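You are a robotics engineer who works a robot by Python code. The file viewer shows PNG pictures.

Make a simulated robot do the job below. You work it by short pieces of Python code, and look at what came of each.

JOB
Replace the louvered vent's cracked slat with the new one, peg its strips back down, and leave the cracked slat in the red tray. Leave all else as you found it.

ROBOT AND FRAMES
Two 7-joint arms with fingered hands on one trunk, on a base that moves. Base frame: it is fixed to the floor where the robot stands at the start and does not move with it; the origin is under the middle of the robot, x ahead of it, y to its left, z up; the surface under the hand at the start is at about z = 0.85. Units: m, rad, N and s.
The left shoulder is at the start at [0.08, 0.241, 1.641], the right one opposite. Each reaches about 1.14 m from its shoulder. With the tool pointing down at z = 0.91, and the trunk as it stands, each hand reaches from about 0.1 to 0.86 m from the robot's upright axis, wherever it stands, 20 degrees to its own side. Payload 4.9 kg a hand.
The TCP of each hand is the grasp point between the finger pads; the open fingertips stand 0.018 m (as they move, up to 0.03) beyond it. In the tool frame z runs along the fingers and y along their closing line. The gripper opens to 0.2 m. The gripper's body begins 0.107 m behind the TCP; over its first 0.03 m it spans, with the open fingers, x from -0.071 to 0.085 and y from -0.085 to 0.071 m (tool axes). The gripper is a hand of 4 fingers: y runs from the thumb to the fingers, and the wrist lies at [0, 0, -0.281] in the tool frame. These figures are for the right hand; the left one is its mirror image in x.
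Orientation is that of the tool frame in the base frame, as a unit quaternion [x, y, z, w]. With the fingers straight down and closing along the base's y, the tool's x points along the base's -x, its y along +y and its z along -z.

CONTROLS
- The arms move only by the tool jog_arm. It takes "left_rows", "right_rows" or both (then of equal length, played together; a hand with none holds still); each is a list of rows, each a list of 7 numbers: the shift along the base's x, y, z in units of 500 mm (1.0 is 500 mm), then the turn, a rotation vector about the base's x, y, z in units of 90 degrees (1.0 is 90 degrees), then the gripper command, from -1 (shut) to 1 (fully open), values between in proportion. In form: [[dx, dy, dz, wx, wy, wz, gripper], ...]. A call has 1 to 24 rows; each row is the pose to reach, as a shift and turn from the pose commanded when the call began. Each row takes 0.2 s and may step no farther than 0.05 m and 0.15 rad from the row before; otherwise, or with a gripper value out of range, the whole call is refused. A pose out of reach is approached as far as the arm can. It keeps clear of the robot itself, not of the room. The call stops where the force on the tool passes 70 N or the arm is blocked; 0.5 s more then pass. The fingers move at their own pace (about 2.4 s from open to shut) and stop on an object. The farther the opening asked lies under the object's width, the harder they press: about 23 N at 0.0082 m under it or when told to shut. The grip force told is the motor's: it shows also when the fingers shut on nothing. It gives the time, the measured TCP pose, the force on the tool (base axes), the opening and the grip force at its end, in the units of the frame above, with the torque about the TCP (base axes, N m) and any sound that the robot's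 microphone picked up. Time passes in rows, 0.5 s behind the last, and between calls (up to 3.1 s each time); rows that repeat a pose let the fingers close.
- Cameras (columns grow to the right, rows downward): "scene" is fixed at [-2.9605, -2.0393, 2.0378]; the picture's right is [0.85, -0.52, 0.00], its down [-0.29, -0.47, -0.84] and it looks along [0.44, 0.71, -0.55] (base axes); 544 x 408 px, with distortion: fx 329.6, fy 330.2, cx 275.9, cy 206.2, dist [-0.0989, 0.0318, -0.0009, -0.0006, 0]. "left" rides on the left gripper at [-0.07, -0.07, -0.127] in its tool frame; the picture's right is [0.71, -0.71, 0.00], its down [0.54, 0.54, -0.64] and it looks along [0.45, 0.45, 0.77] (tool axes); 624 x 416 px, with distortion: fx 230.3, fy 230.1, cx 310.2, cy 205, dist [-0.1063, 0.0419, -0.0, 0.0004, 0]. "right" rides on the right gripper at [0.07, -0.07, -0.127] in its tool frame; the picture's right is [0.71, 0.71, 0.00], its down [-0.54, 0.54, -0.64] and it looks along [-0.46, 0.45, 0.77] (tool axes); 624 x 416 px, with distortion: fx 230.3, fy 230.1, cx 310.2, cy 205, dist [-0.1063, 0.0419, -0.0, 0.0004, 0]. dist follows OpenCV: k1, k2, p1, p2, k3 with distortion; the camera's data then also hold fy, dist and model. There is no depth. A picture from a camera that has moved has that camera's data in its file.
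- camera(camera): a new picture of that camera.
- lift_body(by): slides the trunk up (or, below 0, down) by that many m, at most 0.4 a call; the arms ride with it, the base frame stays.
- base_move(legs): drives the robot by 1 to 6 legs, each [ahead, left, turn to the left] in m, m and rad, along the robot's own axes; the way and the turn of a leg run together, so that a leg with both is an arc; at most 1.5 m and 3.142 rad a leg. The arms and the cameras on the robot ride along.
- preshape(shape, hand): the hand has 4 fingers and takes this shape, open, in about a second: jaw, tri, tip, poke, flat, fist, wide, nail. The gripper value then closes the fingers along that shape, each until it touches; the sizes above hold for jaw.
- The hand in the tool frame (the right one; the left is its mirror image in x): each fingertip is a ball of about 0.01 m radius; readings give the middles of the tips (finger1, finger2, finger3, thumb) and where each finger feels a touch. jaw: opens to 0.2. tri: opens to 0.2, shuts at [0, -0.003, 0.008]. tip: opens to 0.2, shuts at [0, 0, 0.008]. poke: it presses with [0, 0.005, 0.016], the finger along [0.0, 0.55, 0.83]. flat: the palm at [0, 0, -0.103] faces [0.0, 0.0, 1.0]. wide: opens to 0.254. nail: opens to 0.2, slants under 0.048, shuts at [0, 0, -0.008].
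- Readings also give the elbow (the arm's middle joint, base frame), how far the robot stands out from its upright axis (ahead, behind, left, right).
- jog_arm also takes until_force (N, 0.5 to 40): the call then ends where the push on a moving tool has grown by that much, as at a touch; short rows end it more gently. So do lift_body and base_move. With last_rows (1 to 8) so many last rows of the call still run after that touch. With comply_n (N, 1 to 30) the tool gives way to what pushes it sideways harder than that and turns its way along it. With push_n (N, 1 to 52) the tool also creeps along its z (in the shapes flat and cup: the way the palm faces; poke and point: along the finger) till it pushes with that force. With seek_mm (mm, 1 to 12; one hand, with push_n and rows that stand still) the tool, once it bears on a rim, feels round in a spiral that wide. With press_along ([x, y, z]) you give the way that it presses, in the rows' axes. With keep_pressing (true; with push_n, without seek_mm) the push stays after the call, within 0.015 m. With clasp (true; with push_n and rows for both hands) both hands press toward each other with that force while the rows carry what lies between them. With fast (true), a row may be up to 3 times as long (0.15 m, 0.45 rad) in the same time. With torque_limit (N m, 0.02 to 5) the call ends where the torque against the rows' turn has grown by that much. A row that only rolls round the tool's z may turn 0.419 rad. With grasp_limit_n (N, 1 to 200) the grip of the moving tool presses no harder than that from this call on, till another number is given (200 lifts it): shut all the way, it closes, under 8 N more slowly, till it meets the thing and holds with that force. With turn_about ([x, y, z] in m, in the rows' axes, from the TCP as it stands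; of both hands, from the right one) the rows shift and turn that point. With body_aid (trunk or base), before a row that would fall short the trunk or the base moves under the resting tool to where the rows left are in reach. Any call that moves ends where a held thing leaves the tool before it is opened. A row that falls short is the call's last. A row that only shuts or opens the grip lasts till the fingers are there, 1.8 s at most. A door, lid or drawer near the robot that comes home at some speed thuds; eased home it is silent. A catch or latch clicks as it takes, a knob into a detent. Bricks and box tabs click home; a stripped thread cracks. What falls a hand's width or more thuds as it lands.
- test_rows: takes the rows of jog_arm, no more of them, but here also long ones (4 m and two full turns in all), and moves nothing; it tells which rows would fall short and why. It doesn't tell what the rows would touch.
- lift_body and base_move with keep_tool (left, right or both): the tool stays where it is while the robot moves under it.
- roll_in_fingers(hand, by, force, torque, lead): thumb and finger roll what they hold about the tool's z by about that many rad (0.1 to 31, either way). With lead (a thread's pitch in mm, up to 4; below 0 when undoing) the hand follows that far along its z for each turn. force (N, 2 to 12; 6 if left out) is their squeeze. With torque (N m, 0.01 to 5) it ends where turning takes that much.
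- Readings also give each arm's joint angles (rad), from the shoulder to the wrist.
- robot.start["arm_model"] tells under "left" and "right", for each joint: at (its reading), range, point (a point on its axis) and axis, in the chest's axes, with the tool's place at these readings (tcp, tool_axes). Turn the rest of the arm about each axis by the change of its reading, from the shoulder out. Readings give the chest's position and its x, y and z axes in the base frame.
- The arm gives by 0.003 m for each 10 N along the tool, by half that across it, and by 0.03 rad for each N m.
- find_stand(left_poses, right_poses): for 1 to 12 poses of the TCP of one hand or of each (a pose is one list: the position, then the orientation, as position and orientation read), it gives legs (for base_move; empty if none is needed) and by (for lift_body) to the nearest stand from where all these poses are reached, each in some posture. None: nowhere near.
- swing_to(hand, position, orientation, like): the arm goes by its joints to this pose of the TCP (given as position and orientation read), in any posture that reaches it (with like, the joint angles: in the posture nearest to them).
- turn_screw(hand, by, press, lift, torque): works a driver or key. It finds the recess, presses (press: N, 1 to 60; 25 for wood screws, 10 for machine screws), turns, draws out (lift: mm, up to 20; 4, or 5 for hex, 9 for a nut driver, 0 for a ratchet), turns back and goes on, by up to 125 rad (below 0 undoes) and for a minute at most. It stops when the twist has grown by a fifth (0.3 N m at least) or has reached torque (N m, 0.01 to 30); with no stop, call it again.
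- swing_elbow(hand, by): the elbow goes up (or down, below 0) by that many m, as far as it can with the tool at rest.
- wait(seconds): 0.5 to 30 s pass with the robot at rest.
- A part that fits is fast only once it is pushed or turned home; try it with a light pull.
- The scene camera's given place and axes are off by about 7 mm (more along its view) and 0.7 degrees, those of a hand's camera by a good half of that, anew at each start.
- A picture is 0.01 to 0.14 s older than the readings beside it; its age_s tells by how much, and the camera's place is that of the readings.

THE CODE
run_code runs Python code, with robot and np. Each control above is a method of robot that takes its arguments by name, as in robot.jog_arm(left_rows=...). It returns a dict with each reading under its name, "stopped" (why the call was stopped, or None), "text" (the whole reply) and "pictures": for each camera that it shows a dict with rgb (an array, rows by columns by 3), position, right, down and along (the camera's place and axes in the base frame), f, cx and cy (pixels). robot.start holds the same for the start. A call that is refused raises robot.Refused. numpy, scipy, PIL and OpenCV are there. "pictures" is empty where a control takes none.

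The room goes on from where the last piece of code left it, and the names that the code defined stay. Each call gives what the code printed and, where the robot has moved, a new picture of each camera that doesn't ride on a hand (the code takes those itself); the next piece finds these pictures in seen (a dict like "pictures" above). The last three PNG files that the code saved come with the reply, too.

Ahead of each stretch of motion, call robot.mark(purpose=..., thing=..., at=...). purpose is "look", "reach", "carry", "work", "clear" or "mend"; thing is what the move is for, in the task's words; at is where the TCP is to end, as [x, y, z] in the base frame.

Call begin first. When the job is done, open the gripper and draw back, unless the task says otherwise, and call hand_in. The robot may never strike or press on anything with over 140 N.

Request:
begin()

```text
The code runs in /workdir/runs/start0.
t: 0.0
left_position: [0.6633, 0.4329, 1.1039]
left_orientation: [0.0, 1.0, 0.0, -0.001]
left_ft_force: [0.2, -0.8, 0.2]
left_ft_torque: [-0.01, -0.03, 0.02]
left_finger_gap: 0.1998
left_finger_force: 0.0
left_shape: jaw
left_fingertips: [[-0.1104, -0.0003, 0.0079], [-0.0006, 0.111, 0.0083], [0.1102, 0.0004, 0.0084], [-0.0003, -0.1102, 0.0082]]
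left_joint angles: [0.23, 0.417, 0.122, 1.602, -0.052, -2.012, 1.208]
left_elbow: [0.2936, 0.2953, 1.2471]
right_position: [0.6692, -0.1458, 1.0126]
right_orientation: [0.0, 1.0, 0.0, -0.001]
right_ft_force: [-0.8, -0.1, 0.1]
right_ft_torque: [-0.02, 0.01, 0.04]
right_finger_gap: 0.1999
right_finger_force: 0.1
right_shape: jaw
right_fingertips: [[0.1092, -0.0009, 0.008], [0.0, 0.1089, 0.0086], [-0.1092, 0.0007, 0.0077], [0.0001, -0.11, 0.0078]]
right_joint angles: [-0.054, 0.328, -0.138, 1.501, 0.045, -1.824, -1.374]
right_elbow: [0.2601, -0.2258, 1.2303]
trunk travel left (down, up): [-0.659, 0.181]
robot x, y, heading: [0.0018, 0.0006, -0.002]
stands out: [0.79, 0.3, 0.554, 0.322]
chest position: [0.0067, 0.0004, 1.6405]
chest axes: [[1.0, 0.0, -0.0043], [0.0, 1.0, -0.0008], [0.0043, 0.0008, 1.0]]
at 0 s; pictures: scene
```

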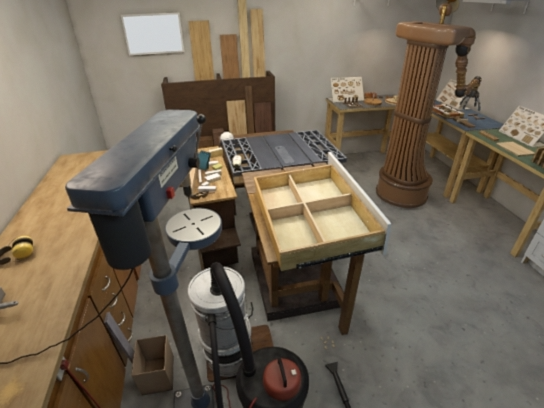

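```python
from PIL import Image
import cv2
def save(p,name,s=2):
    im=Image.fromarray(p['rgb']); im=im.resize((im.width*s,im.height*s),Image.LANCZOS); im.save(name)
L0=robot.camera(camera='left'); R0=robot.camera(camera='right')
print(L0.keys()); print(L0['text'])
for c,r in (('left',L0),('right',R0)):
    p=r['pictures'][c]; print({k:v for k,v in p.items() if k!='rgb'}); save(p,c+'0.png')
p=robot.start['pictures']['scene']
Image.fromarray(p['rgb'][40:200,380:544]).resize((984,960),Image.LANCZOS).save('sc.png')
print(robot.start['arm_model'])
```

```text
dict_keys(['stopped', 'text', 'taken', 'pictures'])
taken
{'position': array([0.7315, 0.3649, 1.231 ]), 'right': array([-0.7073, -0.7069,  0.0009]), 'down': array([-0.5407,  0.5419,  0.6433]), 'along': array([-0.4554,  0.4546, -0.7656]), 'f': 230.3, 'cx': 310.2, 'cy': 205.0, 'fy': 230.1, 'dist': array([-0.1063,  0.0419, -0.    ,  0.0004,  0.    ]), 'model': 'radial', 'age_s': 0.036}
{'position': array([ 0.6029, -0.2171,  1.1395]), 'right': array([-0.708 ,  0.7062,  0.0009]), 'down': array([0.5421, 0.5427, 0.6415]), 'along': array([ 0.4526,  0.4547, -0.7671]), 'f': 230.3, 'cx': 310.2, 'cy': 205.0, 'fy': 230.1, 'dist': array([-0.1063,  0.0419, -0.    ,  0.0004,  0.    ]), 'model': 'radial', 'age_s': 0.048}
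{'left': {'at': [0.22951, 0.41626, 0.12147, 1.60221, -0.05306, -2.01236, 1.20724], 'range': [[-1.8675, 1.8675], [-1.15192, 2.16421], [-2.56563, 2.56563], [0.03491, 2.56563], [-2.86234, 2.86234], [-2.00713, 2.00713], [-3.00197, 3.00197]], 'point': [[0.0725, 0.2395, 0.111], [0.073, 0.2396, 0.0007], [0.1264, 0.2521, -0.1218], [0.2862, 0.2945, -0.3908], [0.415, 0.3412, -0.3707], [0.6513, 0.4313, -0.249], [0.6518, 0.4314, -0.319]], 'axis': [[-0.0043, -0.0008, 1.0], [0.2275, -0.9738, 0.0002], [-0.3977, -0.0927, 0.9128], [0.3336, -0.9414, 0.0497], [-0.8418, -0.3211, -0.4338], [0.3556, -0.9346, 0.0019], [-0.0073, -0.0008, 1.0]], 'slides': [False, False, False, False, False, False, False], 'tcp': [0.6534, 0.4316, -0.5297], 'tool_axes': [[-1.0, 0.0, -0.0073], [-0.0001, 1.0, 0.0008], [0.0073, 0.0008, -1.0]]}, 'right': {'at': [-0.05428, 0.32847, -0.13806, 1.50151, 0.04538, -1.82369, -1.3741], 'range': [[-1.8675, 1.8675], [-1.15192, 2.16421], [-2.56563, 2.56563], [0.03491, 2.56563], [-2.86234, 2.86234], [-2.00713, 2.00713], [-3.00197, 3.00197]], 'point': [[0.0725, -0.2424, 0.1106], [0.073, -0.2423, 0.0003], [0.1168, -0.2398, -0.1265], [0.2572, -0.2263, -0.409], [0.3932, -0.2012, -0.415], [0.6593, -0.1482, -0.3427], [0.6598, -0.1482, -0.4127]], 'axis': [[0.0043, 0.0008, -1.0], [0.0542, -0.9985, -0.0006], [0.3261, 0.0182, -0.9452], [0.1835, -0.982, 0.0444], [0.9477, 0.1887, 0.2573], [0.1951, -0.9808, 0.0006], [0.0074, 0.0009, -1.0]], 'slides': [False, False, False, False, False, False, False], 'tcp': [0.6613, -0.148, -0.6234], 'tool_axes': [[-1.0, 0.0003, -0.0074], [0.0003, 1.0, 0.0009], [0.0074, 0.0009, -1.0]]}}
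at 0 s; pictures: left0.png, right0.png, sc.png
```

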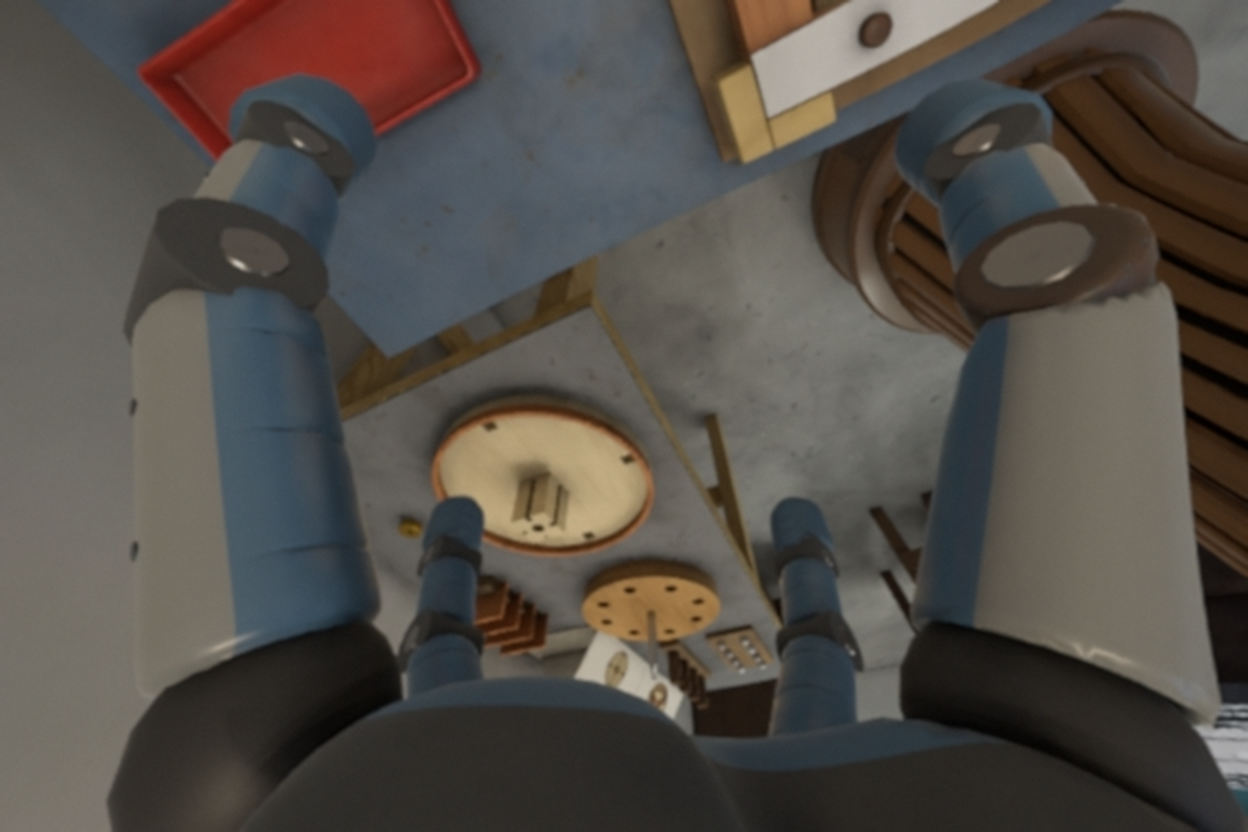

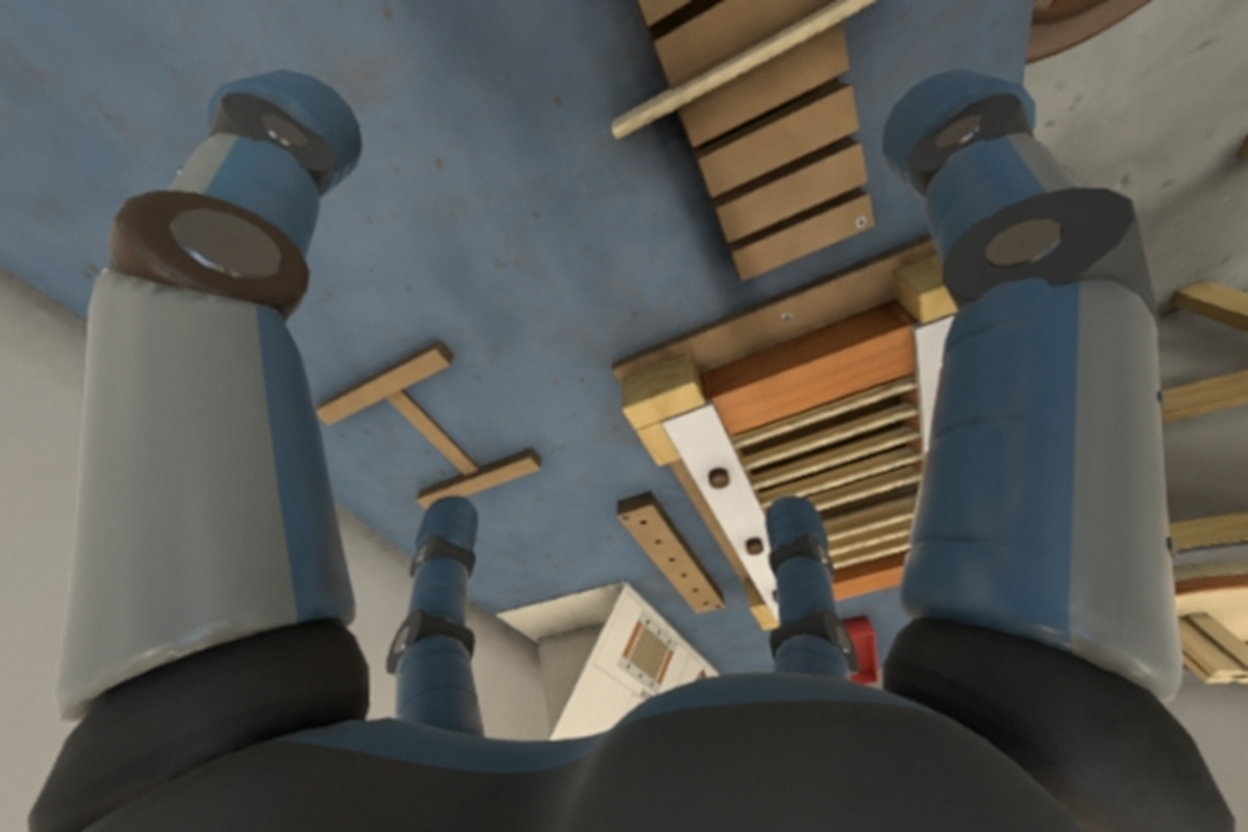

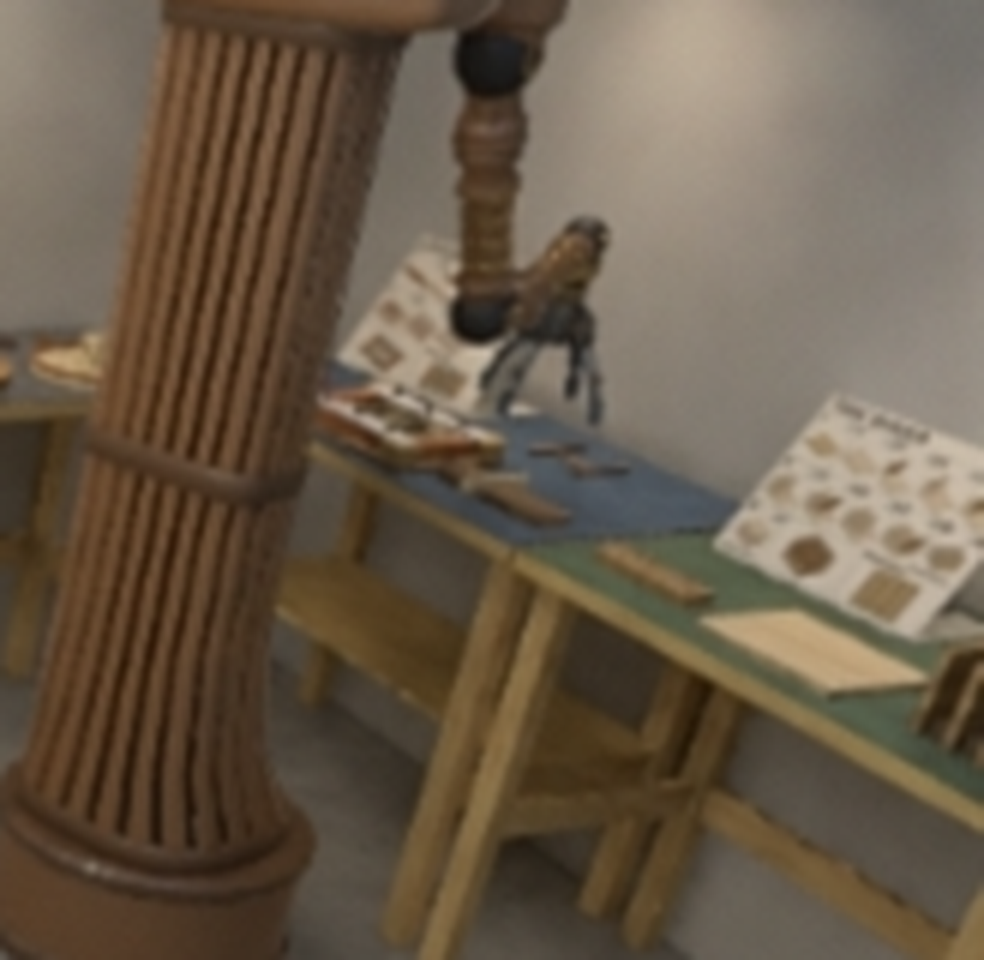

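```python
from scipy.spatial.transform import Rotation as Rot
def Kd(p): return np.array([[p['f'],0,p['cx']],[0,p.get('fy',p['f']),p['cy']],[0,0,1.]]), np.array(p.get('dist',np.zeros(5)),float)
def Rc(p):
    M=np.array([p['right'],p['down'],p['along']],float); u,s,vt=np.linalg.svd(M); return u@vt
def proj(P,p):
    P=np.asarray(P,float); sh=P.shape; Q=(P.reshape(-1,3)-p['position'])@Rc(p).T
    K,d=Kd(p); z=np.maximum(Q[:,2],1e-3); x=Q[:,0]/z; y=Q[:,1]/z; r2=x*x+y*y
    k=1+d[0]*r2+d[1]*r2**2+d[4]*r2**3
    xd=x*k+2*d[2]*x*y+d[3]*(r2+2*x*x); yd=y*k+d[2]*(r2+2*y*y)+2*d[3]*x*y
    uv=np.stack([K[0,0]*xd+K[0,2],K[1,1]*yd+K[1,2]],1); uv[Q[:,2]<0.01]=-1e4
    return uv.reshape(sh[:-1]+(2,))
def ray(uv,p):
    K,d=Kd(p); n=cv2.undistortPointsIter(np.array(uv,float).reshape(-1,1,2),K,d,None,None,(3,100,1e-10)).reshape(-1,2)
    v=np.c_[n,np.ones(len(n))]@Rc(p); return v/np.linalg.norm(v,axis=1,keepdims=True)
def bp(uv,p,z):
    v=ray(uv,p); t=(z-p['position'][2])/v[:,2]; r=p['position']+v*t[:,None]; return r[0] if len(r)==1 else r
def tri(obs):
    A=np.zeros((3,3));b=np.zeros(3)
    for uv,p in obs:
        v=ray(uv,p)[0]; M=np.eye(3)-np.outer(v,v); A+=M; b+=M@p['position']
    X=np.linalg.solve(A,b); return X,[np.round(proj(X,p)-np.array(uv),1) for uv,p in obs]
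def ortho(p,z,xr,yr,res=0.0007,name=None,grid=0.05):
    # up = +x, left = +y
    xs=np.arange(xr[1],xr[0],-res); ys=np.arange(yr[1],yr[0],-res)
    X,Y=np.meshgrid(xs,ys,indexing='ij'); uv=proj(np.stack([X,Y,np.full_like(X,z)],-1),p).astype(np.float32)
    im=cv2.remap(p['rgb'],uv[...,0],uv[...,1],cv2.INTER_CUBIC)
    im=np.ascontiguousarray(im)
    if grid:
        for x in np.arange(np.ceil(xr[0]/grid)*grid,xr[1],grid):
            r=int(round((xr[1]-x)/res)); cv2.line(im,(0,r),(12,r),(0,255,0),1); cv2.putText(im,'%.3f'%x,(14,r+4),0,0.4,(0,255,0),1)
            for y in np.arange(np.ceil(yr[0]/grid)*grid,yr[1],grid):
                c=int(round((yr[1]-y)/res)); cv2.drawMarker(im,(c,r),(0,255,0),0,5,1)
        for y in np.arange(np.ceil(yr[0]/grid)*grid,yr[1],grid):
            c=int(round((yr[1]-y)/res)); cv2.line(im,(c,0),(c,12),(0,255,0),1); cv2.putText(im,'%.3f'%y,(c-18,24),0,0.4,(0,255,0),1)
    if name: Image.fromarray(im).save(name)
    return im
def crop(p,u0,v0,u1,v1,s,name):
    im=cv2.resize(p['rgb'][v0:v1,u0:u1],None,fx=s,fy=s,interpolation=cv2.INTER_CUBIC)
    Image.fromarray(im).save(name)
pl0=L0['pictures']['left']; pr0=R0['pictures']['right']
ortho(pr0,0.85,(0.3,1.2),(-0.5,0.7),0.001,'a.png',0.1)
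ortho(pl0,0.85,(0.3,1.2),(-0.2,1.0),0.001,'b.png',0.1)
crop(pr0,270,100,490,380,5,'c.png')
```

```text
at 0 s; pictures: a.png, b.png, c.png
```

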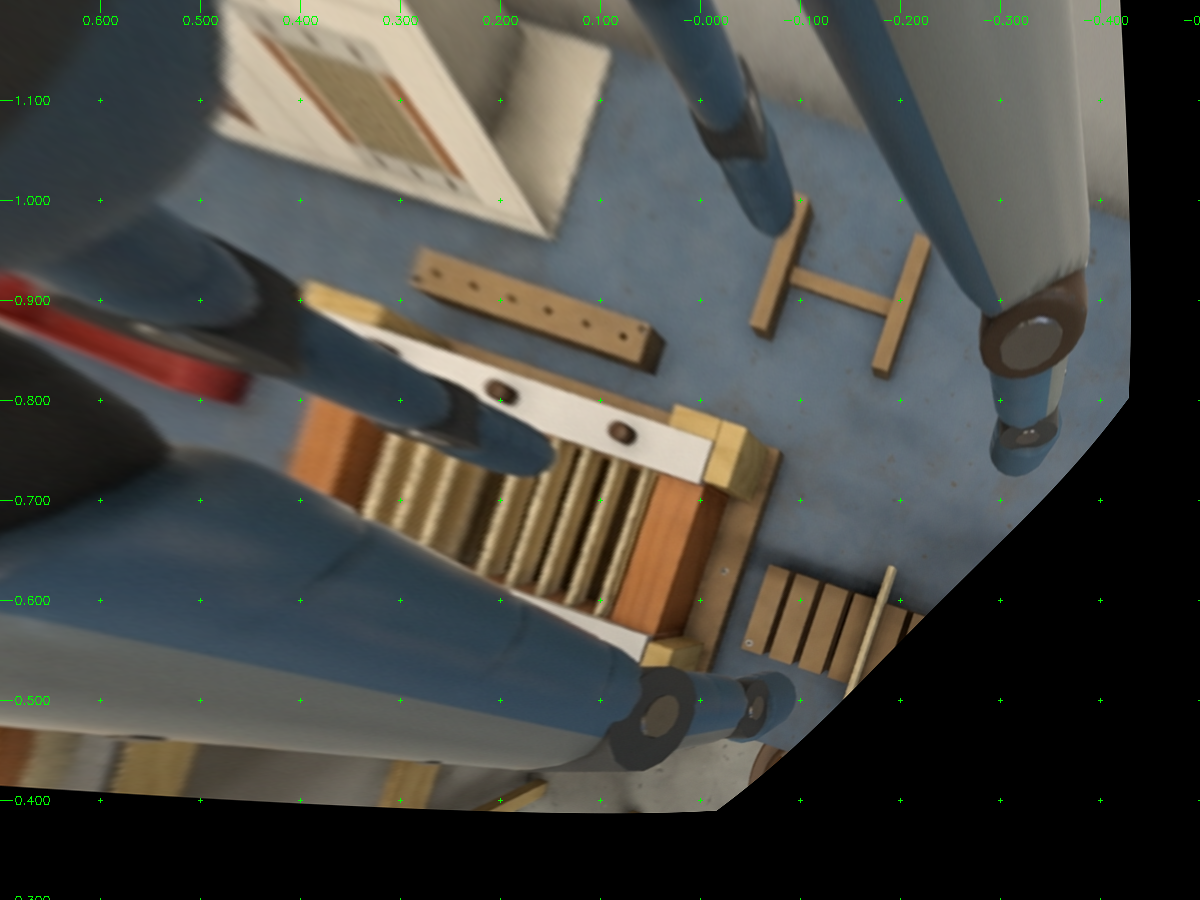

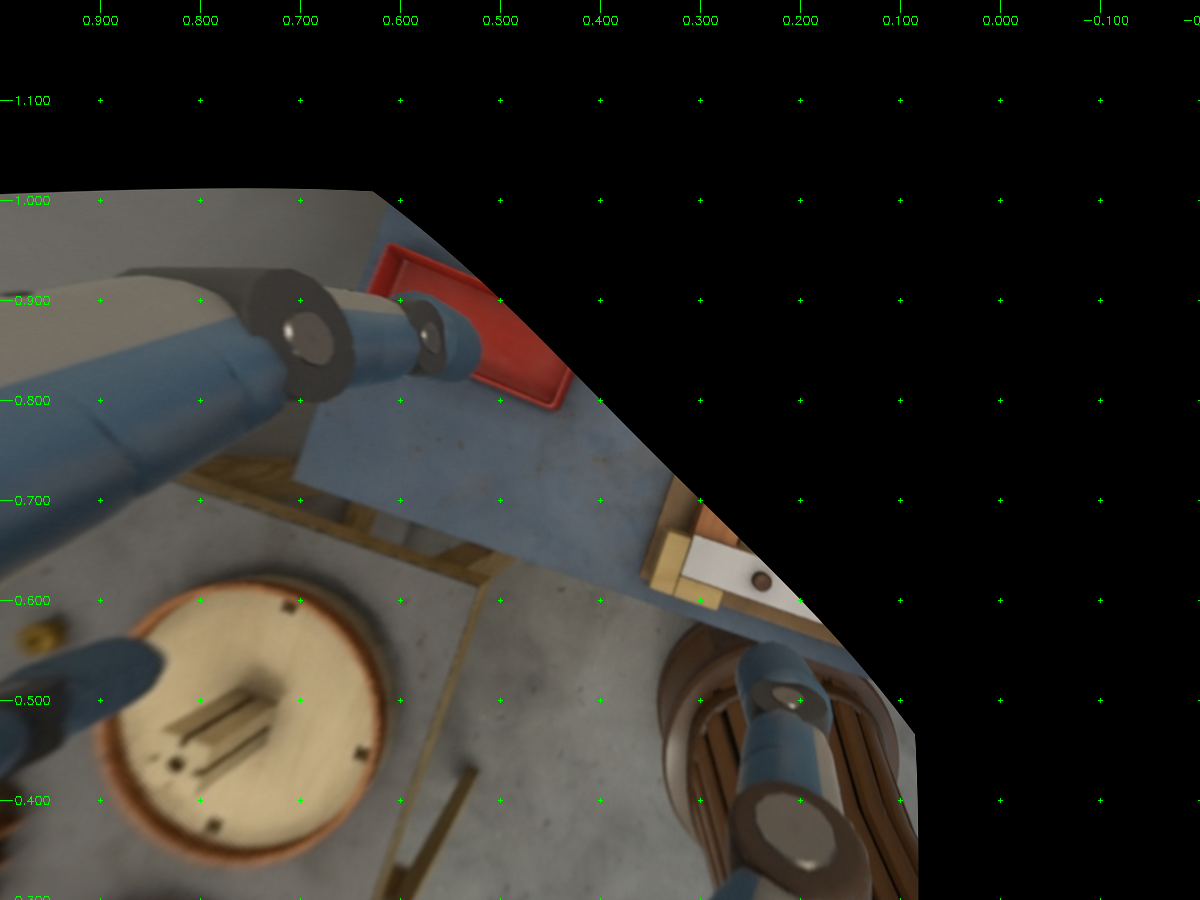

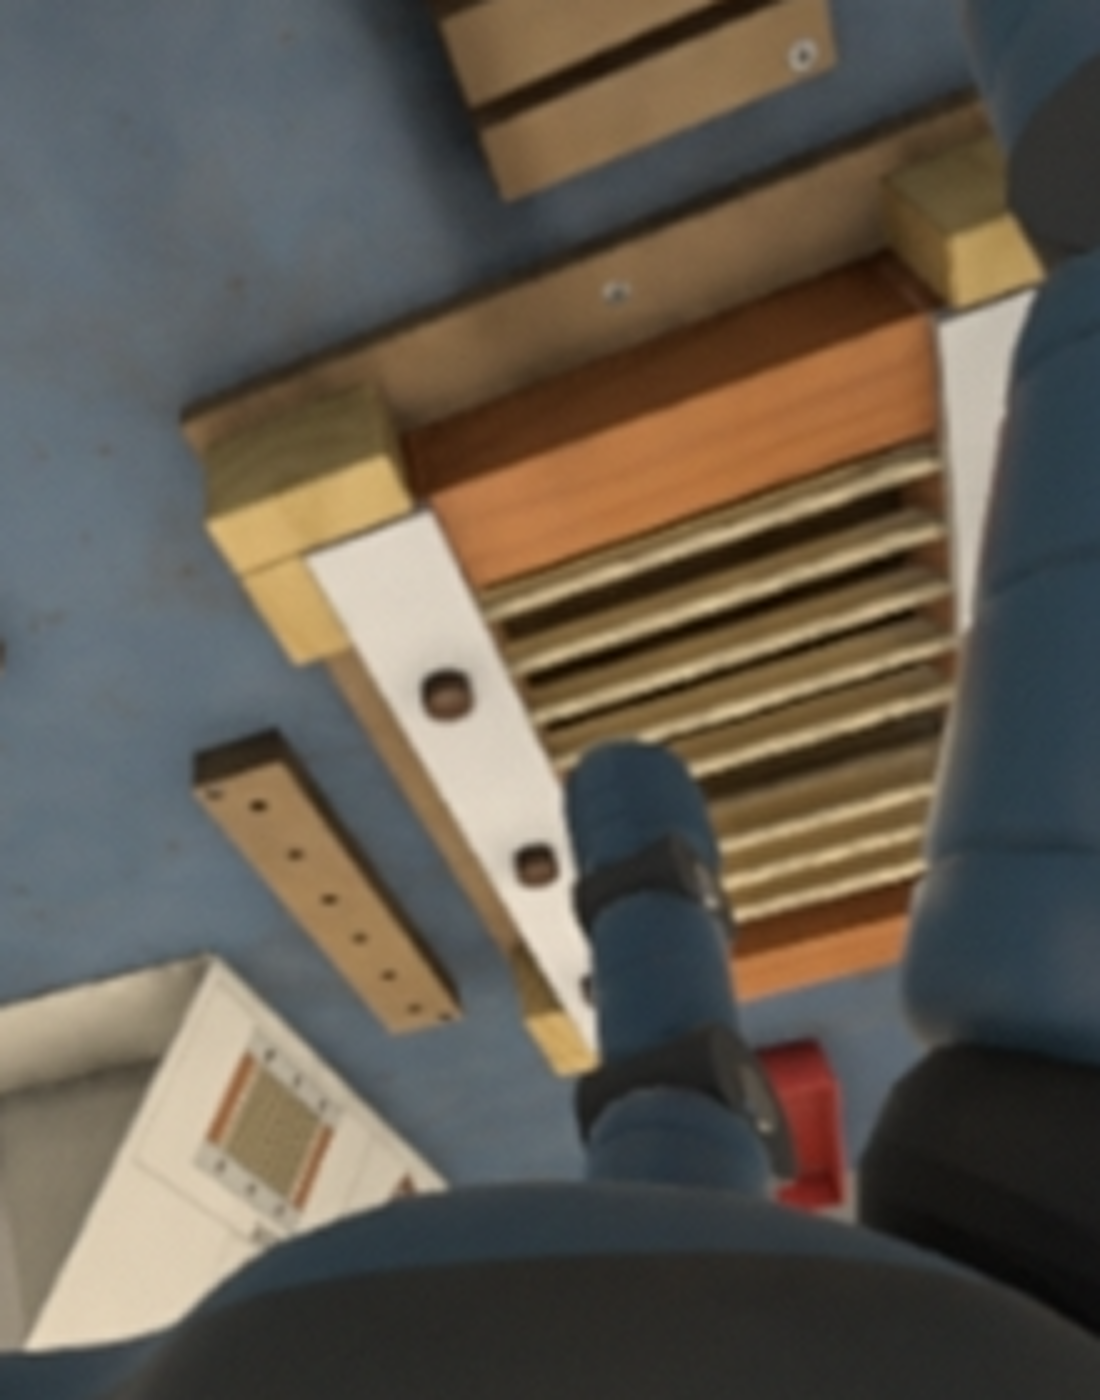

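```python
TH=np.radians(-19.0)
def setframe(th):
    global TH,V,U,Z
    TH=th; V=np.array([np.cos(th),np.sin(th),0]); U=np.array([-np.sin(th),np.cos(th),0]); Z=np.array([0,0,1.])
setframe(TH)
def W(v,u,z): return V*v+U*u+Z*z
def B(P): P=np.asarray(P); return np.stack([P@V,P@U,P[...,2]],-1)
Q0=Rot.from_quat([0,1,0,0])
def ori(yaw,tilt=0):
    # yaw (deg) relative to bench frame; tilt about V (deg): + tips the fingers toward +U
    return Rot.from_rotvec(V*np.radians(tilt))*Rot.from_rotvec(Z*(TH+np.radians(yaw)))*Q0
def pose(v,u,z,yaw,tilt=0): return list(W(v,u,z))+list(ori(yaw,tilt).as_quat())
print(B(ori(0,35).apply([0,0,1])))
for nm,uv,z in [('pegfar1',(359,239),0.915),('pegfar2',(377,273),0.915),('hole1',(321.5,261),0.875),('hole6',(352.7,301.7),0.875),('H1',(160,208),0.862),('H2',(270,229),0.862),('newslat',(309,65),0.90)]:
    print(nm,B(bp(uv,pr0,z)).round(3))
print('pegnear3',B(bp((438,15),pl0,0.915)).round(3),'tray',B(bp([(70,35),(240,35)],pl0,0.875)).round(3),'edge',B(bp([(194,178),(400,80)],pl0,0.85)).round(3))
rp=[pose(0.51,0.25,0.91,0),pose(0.51,0.45,0.91,0),pose(0.67,0.45,0.91,0),pose(0.77,0.31,0.88,0),pose(0.77,0.5,0.88,0),pose(0.91,0.16,0.87,90),pose(0.59,0.38,0.9,0,35),pose(0.57,0.02,0.9,0),pose(0.66,0.76,0.88,0,35),pose(0.51,0.35,0.98,90)]
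r=robot.find_stand(right_poses=rp); print(r)
lp=[pose(0.51,0.25,0.91,-135),pose(0.51,0.45,0.91,-135),pose(0.67,0.45,0.91,-135),pose(0.77,0.31,0.88,-135),pose(0.77,0.5,0.88,-135),pose(0.59,0.38,0.9,-180,35),pose(0.66,0.76,0.88,-180,35)]
r=robot.find_stand(left_poses=lp); print(r)
r=robot.find_stand(left_poses=lp,right_poses=[rp[i] for i in (0,5,6,7,9)]); print(r)
```

```text
[-1.81279104e-17  5.73576436e-01 -8.19152044e-01]
pegfar1 [0.687 0.25  0.915]
pegfar2 [0.686 0.348 0.915]
hole1 [0.779 0.324 0.875]
hole6 [0.778 0.505 0.875]
H1 [0.968 0.097 0.862]
H2 [0.828 0.218 0.862]
newslat [0.656 0.02  0.9  ]
pegnear3 [0.518 0.453 0.915] tray [[0.697 0.867 0.875]
 [0.601 0.67  0.875]] edge [[0.452 0.903 0.85 ]
 [0.449 0.491 0.85 ]]
{'stopped': None, 'text': 'legs: [[0.225, 0.225, 0.0]]\nby: -0.2', 'legs': [[0.225, 0.225, 0.0]], 'by': -0.2, 'pictures': {}}
{'stopped': None, 'text': 'legs: [[0.225, 0.0, 0.0]]\nby: -0.1', 'legs': [[0.225, 0.0, 0.0]], 'by': -0.1, 'pictures': {}}
{'stopped': None, 'text': 'legs: [[0.225, 0.0, 0.0]]\nby: -0.2', 'legs': [[0.225, 0.0, 0.0]], 'by': -0.2, 'pictures': {}}
at 0 s; pictures: scene
```

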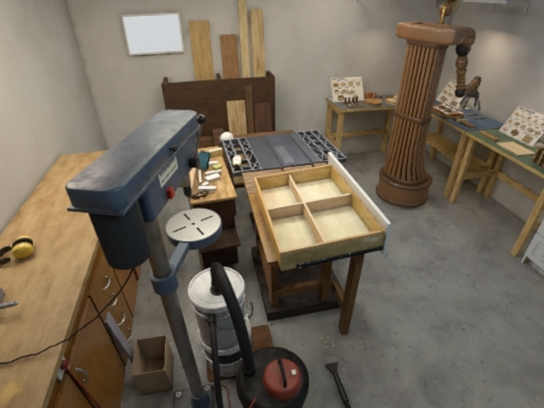

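```python
from scipy.optimize import least_squares
AM=robot.start['arm_model']
def fk(side,q):
    m=AM[side]; R=np.eye(3); t=np.zeros(3); pts=[]
    for i in range(7):
        a=np.array(m['axis'][i]); a=a/np.linalg.norm(a); p=np.array(m['point'][i])
        pts.append(R@p+t)
        Ri=Rot.from_rotvec(a*(q[i]-m['at'][i])).as_matrix()
        t=R@(p-Ri@p)+t; R=R@Ri
    return R@np.array(m['tcp'])+t, R@np.array(m['tool_axes']).T, pts
def ik(side,P,Rm,stand,q0=None,margin=0.08):
    bx,by,h,cz=stand; Rb=Rot.from_rotvec([0,0,h]).as_matrix()
    Pc=Rb.T@(np.array(P)-np.array([bx,by,cz]))-np.array([0.005,0,0]); Rt=Rb.T@Rm
    m=AM[side]; rg=np.array(m['range']); lo=rg[:,0]+margin; hi=rg[:,1]-margin; lo[3]=0.35
    q0=np.clip(np.array(m['at'] if q0 is None else q0),lo+1e-3,hi-1e-3)
    def f(q):
        p,R,_=fk(side,q); return np.r_[(p-Pc)*10,Rot.from_matrix(R@Rt.T).as_rotvec()*2,0.01*(q-q0)]
    s=least_squares(f,q0,bounds=(lo,hi),max_nfev=60); e=f(s.x)
    return s.x,np.linalg.norm(e[:3])/10,np.linalg.norm(e[3:6])/2
tests={'pegN1':(0.518,0.25,0.91,0,0),'pegN1up':(0.518,0.25,0.98,0,0),'pegN3':(0.518,0.45,0.91,0,0),'pegF3':(0.687,0.45,0.91,0,0),'hole1':(0.78,0.32,0.88,0,0),'hole6':(0.78,0.505,0.88,0,0),'H':(0.92,0.16,0.87,90,0),'slat':(0.6,0.38,0.9,0,35),'slatup':(0.6,0.33,0.98,0,35),'rack':(0.58,0.02,0.9,0,0),'tray':(0.66,0.76,0.88,0,35),'stripN':(0.518,0.35,0.98,90,0)}
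for v0,u0,h,cz in [(0.08,0.40,TH,1.54),(0.09,0.42,TH,1.44),(0.09,0.35,0,1.46),(0.09,0.35,TH,1.46)]:
    b=W(v0,u0,0); print('stand',v0,u0,round(h,2),cz)
    out=[]
    for k,(v,u,z,yaw,tilt) in tests.items():
        q,e,er=ik('right',W(v,u,z),ori(yaw,tilt).as_matrix(),(b[0],b[1],h,cz)); out.append('%s %.0fmm/%.2f el%.2f w%.2f'%(k,e*1000,er,q[3],q[5]))
    print('  ',' | '.join(out))
```

```text
stand 0.08 0.4 -0.33 1.54
   pegN1 0mm/0.00 el2.07 w-1.91 | pegN1up 0mm/0.00 el2.20 w-1.93 | pegN3 0mm/0.00 el1.86 w-1.90 | pegF3 0mm/0.00 el1.45 w-1.80 | hole1 0mm/0.00 el1.25 w-1.69 | hole6 0mm/0.00 el0.92 w-1.56 | H 0mm/0.00 el0.47 w-1.24 | slat 0mm/0.00 el1.78 w-1.65 | slatup 0mm/0.00 el1.95 w-1.87 | rack 0mm/0.00 el1.89 w-1.88 | tray 0mm/0.00 el1.00 w-1.13 | stripN 9mm/0.09 el2.17 w-1.93
stand 0.09 0.42 -0.33 1.44
   pegN1 0mm/0.00 el2.28 w-1.93 | pegN1up 0mm/0.00 el2.37 w-1.93 | pegN3 0mm/0.00 el2.08 w-1.93 | pegF3 0mm/0.00 el1.68 w-1.93 | hole1 0mm/0.00 el1.49 w-1.93 | hole6 0mm/0.00 el1.24 w-1.83 | H 0mm/0.00 el0.93 w-1.62 | slat 0mm/0.00 el2.00 w-1.87 | slatup 3mm/0.02 el2.15 w-1.73 | rack 0mm/0.00 el2.07 w-1.93 | tray 0mm/0.00 el1.33 w-1.37 | stripN 23mm/0.23 el2.42 w-1.93
stand 0.09 0.35 0 1.46
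   pegN1 0mm/0.00 el2.38 w-1.93 | pegN1up 1mm/0.00 el2.49 w-1.93 | pegN3 0mm/0.00 el2.13 w-1.93 | pegF3 0mm/0.00 el1.79 w-1.93 | hole1 0mm/0.00 el1.67 w-1.93 | hole6 0mm/0.00 el1.40 w-1.87 | H 0mm/0.00 el1.26 w-1.77 | slat 0mm/0.00 el2.12 w-1.78 | slatup 0mm/0.00 el2.28 w-1.93 | rack 0mm/0.00 el2.22 w-1.93 | tray 0mm/0.00 el1.41 w-1.33 | stripN 10mm/0.10 el2.43 w-1.93
stand 0.09 0.35 -0.33 1.46
   pegN1 0mm/0.00 el2.20 w-1.93 | pegN1up 0mm/0.00 el2.30 w-1.93 | pegN3 0mm/0.00 el1.93 w-1.93 | pegF3 0mm/0.00 el1.53 w-1.93 | hole1 0mm/0.00 el1.39 w-1.86 | hole6 0mm/0.00 el1.03 w-1.72 | H 0mm/0.00 el0.87 w-1.60 | slat 0mm/0.00 el1.94 w-1.74 | slatup 0mm/0.00 el2.09 w-1.93 | rack 0mm/0.00 el2.09 w-1.93 | tray 0mm/0.00 el1.09 w-1.23 | stripN 20mm/0.21 el2.26 w-1.93
at 0 s; pictures: none, as the robot has not moved
```

```python
tests['stripN2']=(0.518,0.35,0.96,-90,0); tests['H2']=(0.92,0.16,0.87,-90,0); tests['stripN']=(0.518,0.35,0.96,90,0)
for v0,u0,h,cz in [(0.06,0.32,0,1.64),(0.06,0.32,0,1.56),(0.07,0.38,0,1.60),(0.07,0.40,-0.15,1.58)]:
    b=W(v0,u0,0); print('stand',v0,u0,round(h,2),cz,b.round(3))
    out=[]
    for k,(v,u,z,yaw,tilt) in tests.items():
        q,e,er=ik('right',W(v,u,z),ori(yaw,tilt).as_matrix(),(b[0],b[1],h,cz),margin=0.05); out.append('%s %.0fmm/%.2f el%.2f w%.2f j7 %.1f'%(k,e*1000,er,q[3],q[5],q[6]))
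    print('  ',' | '.join(out))
```

```text
stand 0.06 0.32 0 1.64 [0.161 0.283 0.   ]
   pegN1 0mm/0.00 el1.93 w-1.65 j7 -1.2 | pegN1up 0mm/0.00 el2.09 w-1.82 j7 -1.2 | pegN3 0mm/0.00 el1.67 w-1.67 j7 -0.7 | pegF3 0mm/0.00 el1.31 w-1.59 j7 -0.9 | hole1 0mm/0.00 el1.13 w-1.49 j7 -1.2 | hole6 0mm/0.00 el0.68 w-1.32 j7 -0.9 | H 0mm/0.00 el0.36 w-1.12 j7 -3.0 | slat 0mm/0.00 el1.64 w-1.39 j7 -1.4 | slatup 0mm/0.00 el1.86 w-1.61 j7 -1.4 | rack 0mm/0.00 el1.81 w-1.64 j7 -1.8 | tray 0mm/0.00 el0.61 w-0.83 j7 -1.1 | stripN 0mm/0.00 el1.94 w-1.79 j7 -2.5 | stripN2 0mm/0.00 el1.94 w-1.79 j7 0.6 | H2 0mm/0.00 el0.35 w-1.15 j7 0.0
stand 0.06 0.32 0 1.56 [0.161 0.283 0.   ]
   pegN1 0mm/0.00 el2.11 w-1.85 j7 -1.2 | pegN1up 0mm/0.00 el2.25 w-1.96 j7 -1.6 | pegN3 0mm/0.00 el1.85 w-1.86 j7 -0.7 | pegF3 0mm/0.00 el1.49 w-1.78 j7 -0.9 | hole1 0mm/0.00 el1.35 w-1.69 j7 -1.2 | hole6 0mm/0.00 el1.00 w-1.56 j7 -0.9 | H 0mm/0.00 el0.84 w-1.47 j7 -2.9 | slat 0mm/0.00 el1.84 w-1.55 j7 -1.3 | slatup 0mm/0.00 el2.03 w-1.77 j7 -1.3 | rack 0mm/0.00 el1.99 w-1.84 j7 -1.8 | tray 0mm/0.00 el0.98 w-1.06 j7 -0.9 | stripN 0mm/0.00 el2.10 w-1.96 j7 -2.8 | stripN2 0mm/0.00 el2.10 w-1.96 j7 0.4 | H2 0mm/0.00 el0.84 w-1.48 j7 -0.0
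stand 0.07 0.38 0 1.6 [0.19  0.337 0.   ]
   pegN1 0mm/0.00 el2.07 w-1.73 j7 -1.3 | pegN1up 0mm/0.00 el2.22 w-1.91 j7 -1.3 | pegN3 0mm/0.00 el1.88 w-1.77 j7 -0.9 | pegF3 0mm/0.00 el1.53 w-1.72 j7 -1.0 | hole1 0mm/0.00 el1.35 w-1.62 j7 -1.3 | hole6 0mm/0.00 el1.07 w-1.53 j7 -1.0 | H 0mm/0.00 el0.76 w-1.34 j7 -3.0 | slat 0mm/0.00 el1.79 w-1.54 j7 -1.4 | slatup 0mm/0.00 el1.98 w-1.77 j7 -1.4 | rack 0mm/0.00 el1.89 w-1.74 j7 -1.9 | tray 0mm/0.00 el1.08 w-1.05 j7 -1.0 | stripN 0mm/0.00 el2.11 w-1.88 j7 -2.6 | stripN2 0mm/0.00 el2.11 w-1.87 j7 0.4 | H2 0mm/0.00 el0.76 w-1.39 j7 -0.1
stand 0.07 0.4 -0.15 1.58 [0.196 0.355 0.   ]
   pegN1 0mm/0.00 el2.06 w-1.80 j7 -1.4 | pegN1up 0mm/0.00 el2.20 w-1.96 j7 -1.6 | pegN3 0mm/0.00 el1.87 w-1.81 j7 -0.9 | pegF3 0mm/0.00 el1.49 w-1.75 j7 -1.0 | hole1 0mm/0.00 el1.29 w-1.64 j7 -1.3 | hole6 0mm/0.00 el1.00 w-1.53 j7 -1.0 | H 0mm/0.00 el0.59 w-1.28 j7 -3.0 | slat 0mm/0.00 el1.77 w-1.59 j7 -1.4 | slatup 0mm/0.00 el1.95 w-1.82 j7 -1.4 | rack 0mm/0.00 el1.87 w-1.79 j7 -1.9 | tray 0mm/0.00 el1.04 w-1.08 j7 -1.0 | stripN 0mm/0.00 el2.09 w-1.94 j7 -2.7 | stripN2 0mm/0.00 el2.09 w-1.93 j7 0.4 | H2 0mm/0.00 el0.59 w-1.35 j7 -0.1
at 0 s; pictures: none, as the robot has not moved
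```

```python
robot.mark(purpose='reach',thing='louvered vent',at=[0.849,0.174,1.013])
r=robot.base_move(legs=[[0.18,0.32,0.0]]); print(r['text']); last=r
def cam(c):
    return robot.camera(camera=c)['pictures'][c]
pr1=cam('right'); pl1=cam('left'); save(pr1,'r.png'); save(pl1,'l.png')
```

```text
t: 2.5
left_position: [0.8317, 0.7616, 1.107]
left_orientation: [-0.002, 1.0, 0.001, -0.001]
left_ft_force: [0.4, -0.2, -0.4]
left_ft_torque: [0.01, -0.04, -0.02]
left_finger_gap: 0.1998
left_finger_force: 0.1
left_shape: jaw
left_fingertips: [[-0.1104, -0.0003, 0.0079], [-0.0006, 0.111, 0.0083], [0.1102, 0.0004, 0.0084], [-0.0003, -0.1102, 0.0082]]
left_joint angles: [0.229, 0.415, 0.12, 1.604, -0.052, -2.014, 1.208]
left_elbow: [0.4636, 0.6242, 1.2466]
right_position: [0.8418, 0.1809, 1.012]
right_orientation: [-0.001, 1.0, 0.0, -0.001]
right_ft_force: [0.1, -0.6, 0.0]
right_ft_torque: [0.04, 0.01, 0.03]
right_finger_gap: 0.1999
right_finger_force: 0.0
right_shape: jaw
right_fingertips: [[0.1092, -0.0009, 0.008], [0.0, 0.1089, 0.0086], [-0.1092, 0.0007, 0.0077], [0.0001, -0.11, 0.0078]]
right_joint angles: [-0.052, 0.326, -0.138, 1.504, 0.045, -1.826, -1.375]
right_elbow: [0.4352, 0.1025, 1.2328]
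trunk travel left (down, up): [-0.659, 0.181]
robot x, y, heading: [0.1719, 0.329, 0.009]
stands out: [0.788, 0.3, 0.551, 0.325]
chest position: [0.1779, 0.3266, 1.6407]
chest axes: [[1.0, 0.0042, -0.0033], [-0.0042, 1.0, 0.0009], [0.0033, -0.0009, 1.0]]
at 3 s; pictures: scene, r.png, l.png
```

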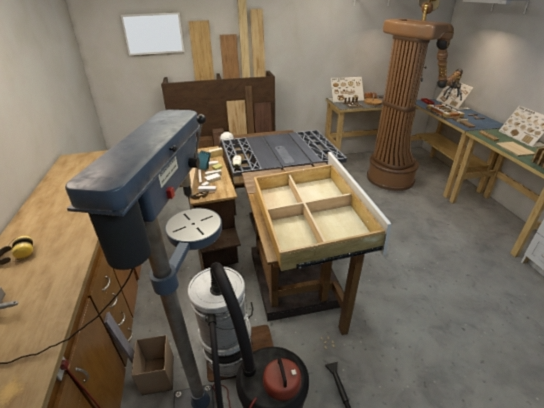

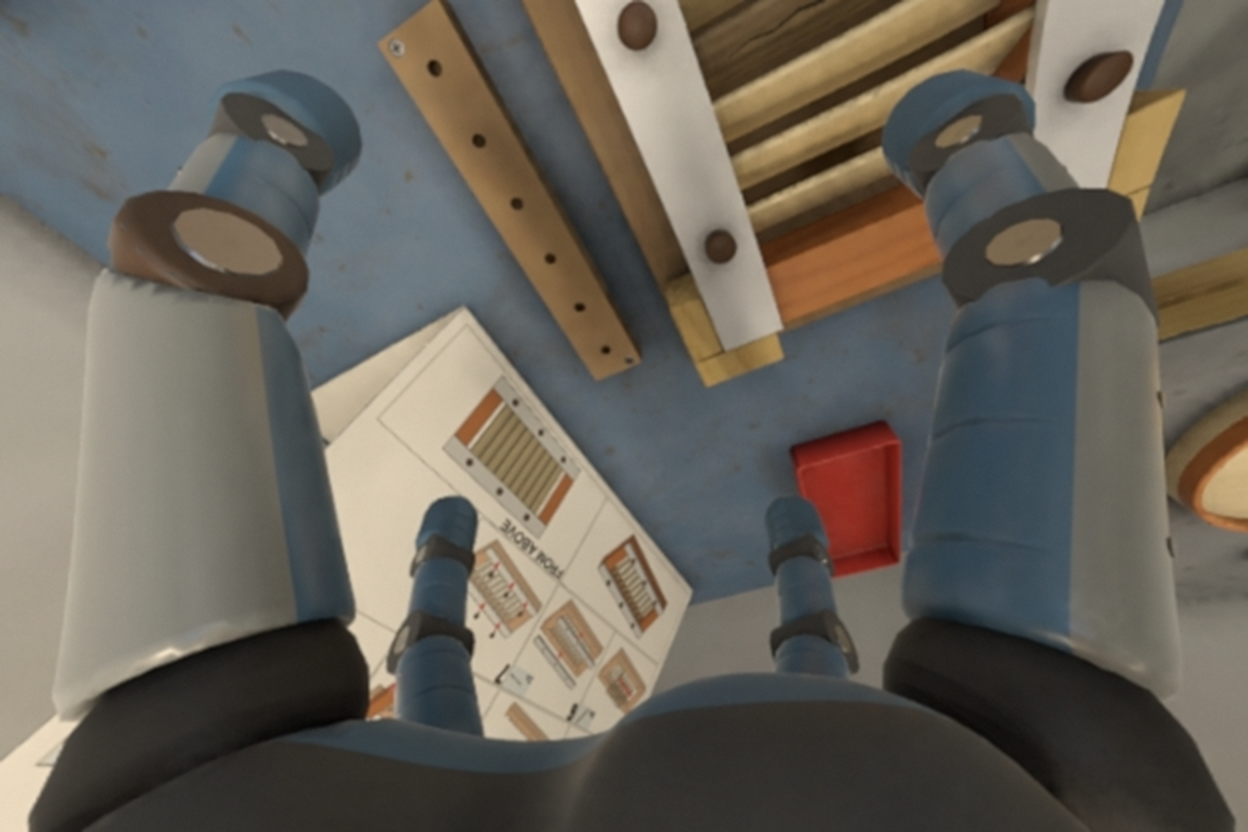

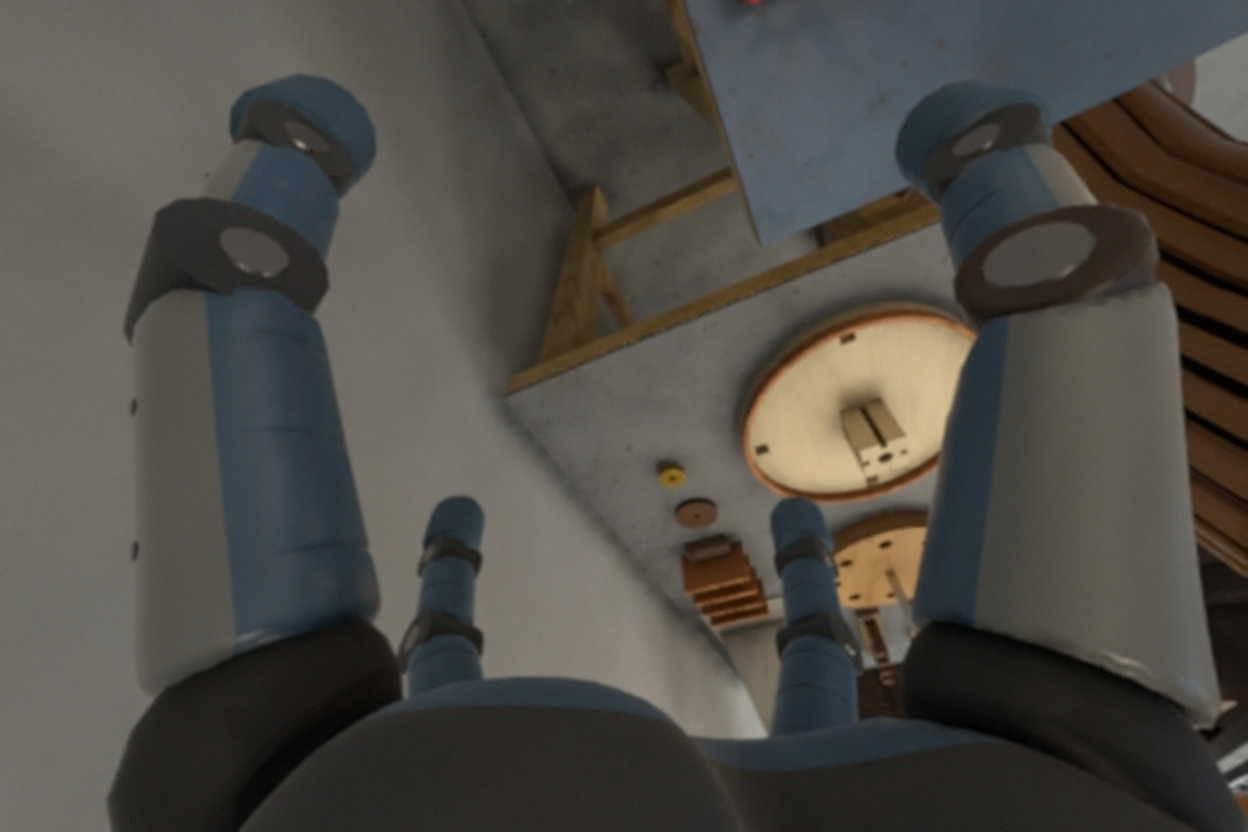

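```python
X,e=tri([((205,262.5),pl0),((336,237.5),pl1)]); print('yellow disc',B(X).round(3),e)
for nm,a,b in [('hole1',(321.6,261.1),(217,33.7)),('hole6',(352.7,301.7),(302.7,175)),('pegF2',(377,273),(318.5,12)),('cardcorner',(312,291.5),(232,153.5))]:
    X,e=tri([(a,pr0),(b,pr1)]); print(nm,B(X).round(4),e)
def view(p,look,up,fov=50,size=(1000,1000),name='v.png'):
    a=np.array(look,float)-p['position']; a/=np.linalg.norm(a); rt=np.cross(a,up); rt/=np.linalg.norm(rt); dn=np.cross(a,rt)
    f=size[0]/2/np.tan(np.radians(fov/2)); x,y=np.meshgrid((np.arange(size[0])-size[0]/2)/f,(np.arange(size[1])-size[1]/2)/f)
    P=p['position']+a+x[...,None]*rt+y[...,None]*dn; uv=proj(P,p).astype(np.float32)
    Image.fromarray(cv2.remap(p['rgb'],uv[...,0],uv[...,1],cv2.INTER_CUBIC)).save(name)
view(pr1,W(0.93,0.62,0.96),Z,65,(1200,1100),'a.png')
def orthoB(p,z,vr,ur,res=0.0005,name=None,grid=0.02):
    vs=np.arange(vr[1],vr[0],-res); us=np.arange(ur[1],ur[0],-res)
    A,Bb=np.meshgrid(vs,us,indexing='ij'); uv=proj(A[...,None]*V+Bb[...,None]*U+z*Z,p).astype(np.float32)
    im=np.ascontiguousarray(cv2.remap(p['rgb'],uv[...,0],uv[...,1],cv2.INTER_CUBIC))
    if grid:
        gx=np.arange(np.ceil(vr[0]/grid)*grid,vr[1],grid); gy=np.arange(np.ceil(ur[0]/grid)*grid,ur[1],grid)
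        for x in gx:
            r=int(round((vr[1]-x)/res)); cv2.putText(im,'%.3f'%x,(2,r+4),0,0.4,(0,255,0),1)
            for y in gy:
                c=int(round((ur[1]-y)/res)); cv2.drawMarker(im,(c,r),(0,255,0),0,4,1)
        for y in gy:
            c=int(round((ur[1]-y)/res)); cv2.putText(im,('%.3f'%y).replace('0.','.'),(c-14,12),0,0.38,(0,255,0),1)
    if name: Image.fromarray(im).save(name)
    return im
orthoB(pr1,0.895,(0.46,0.84),(0.26,0.58),0.0004,'b.png')
crop(pr1,280,0,600,200,4,'c.png')
```

```text
yellow disc [0.234 1.069 0.864] [array([0.1, 1. ]), array([-0.2, -1.1])]
hole1 [0.7784 0.3246 0.8748] [array([ 0.1, -0.1]), array([-0.2,  0.1])]
hole6 [0.7774 0.5046 0.8754] [array([ 0.1, -0. ]), array([-0.1,  0.1])]
pegF2 [0.686  0.3536 0.9118] [array([ 0.3, -0.1]), array([-0.7,  0.3])]
cardcorner [0.8529 0.4395 0.8614] [array([ 0.4, -0.2]), array([-0.7,  0.4])]
at 3 s; pictures: a.png, b.png, c.png
```

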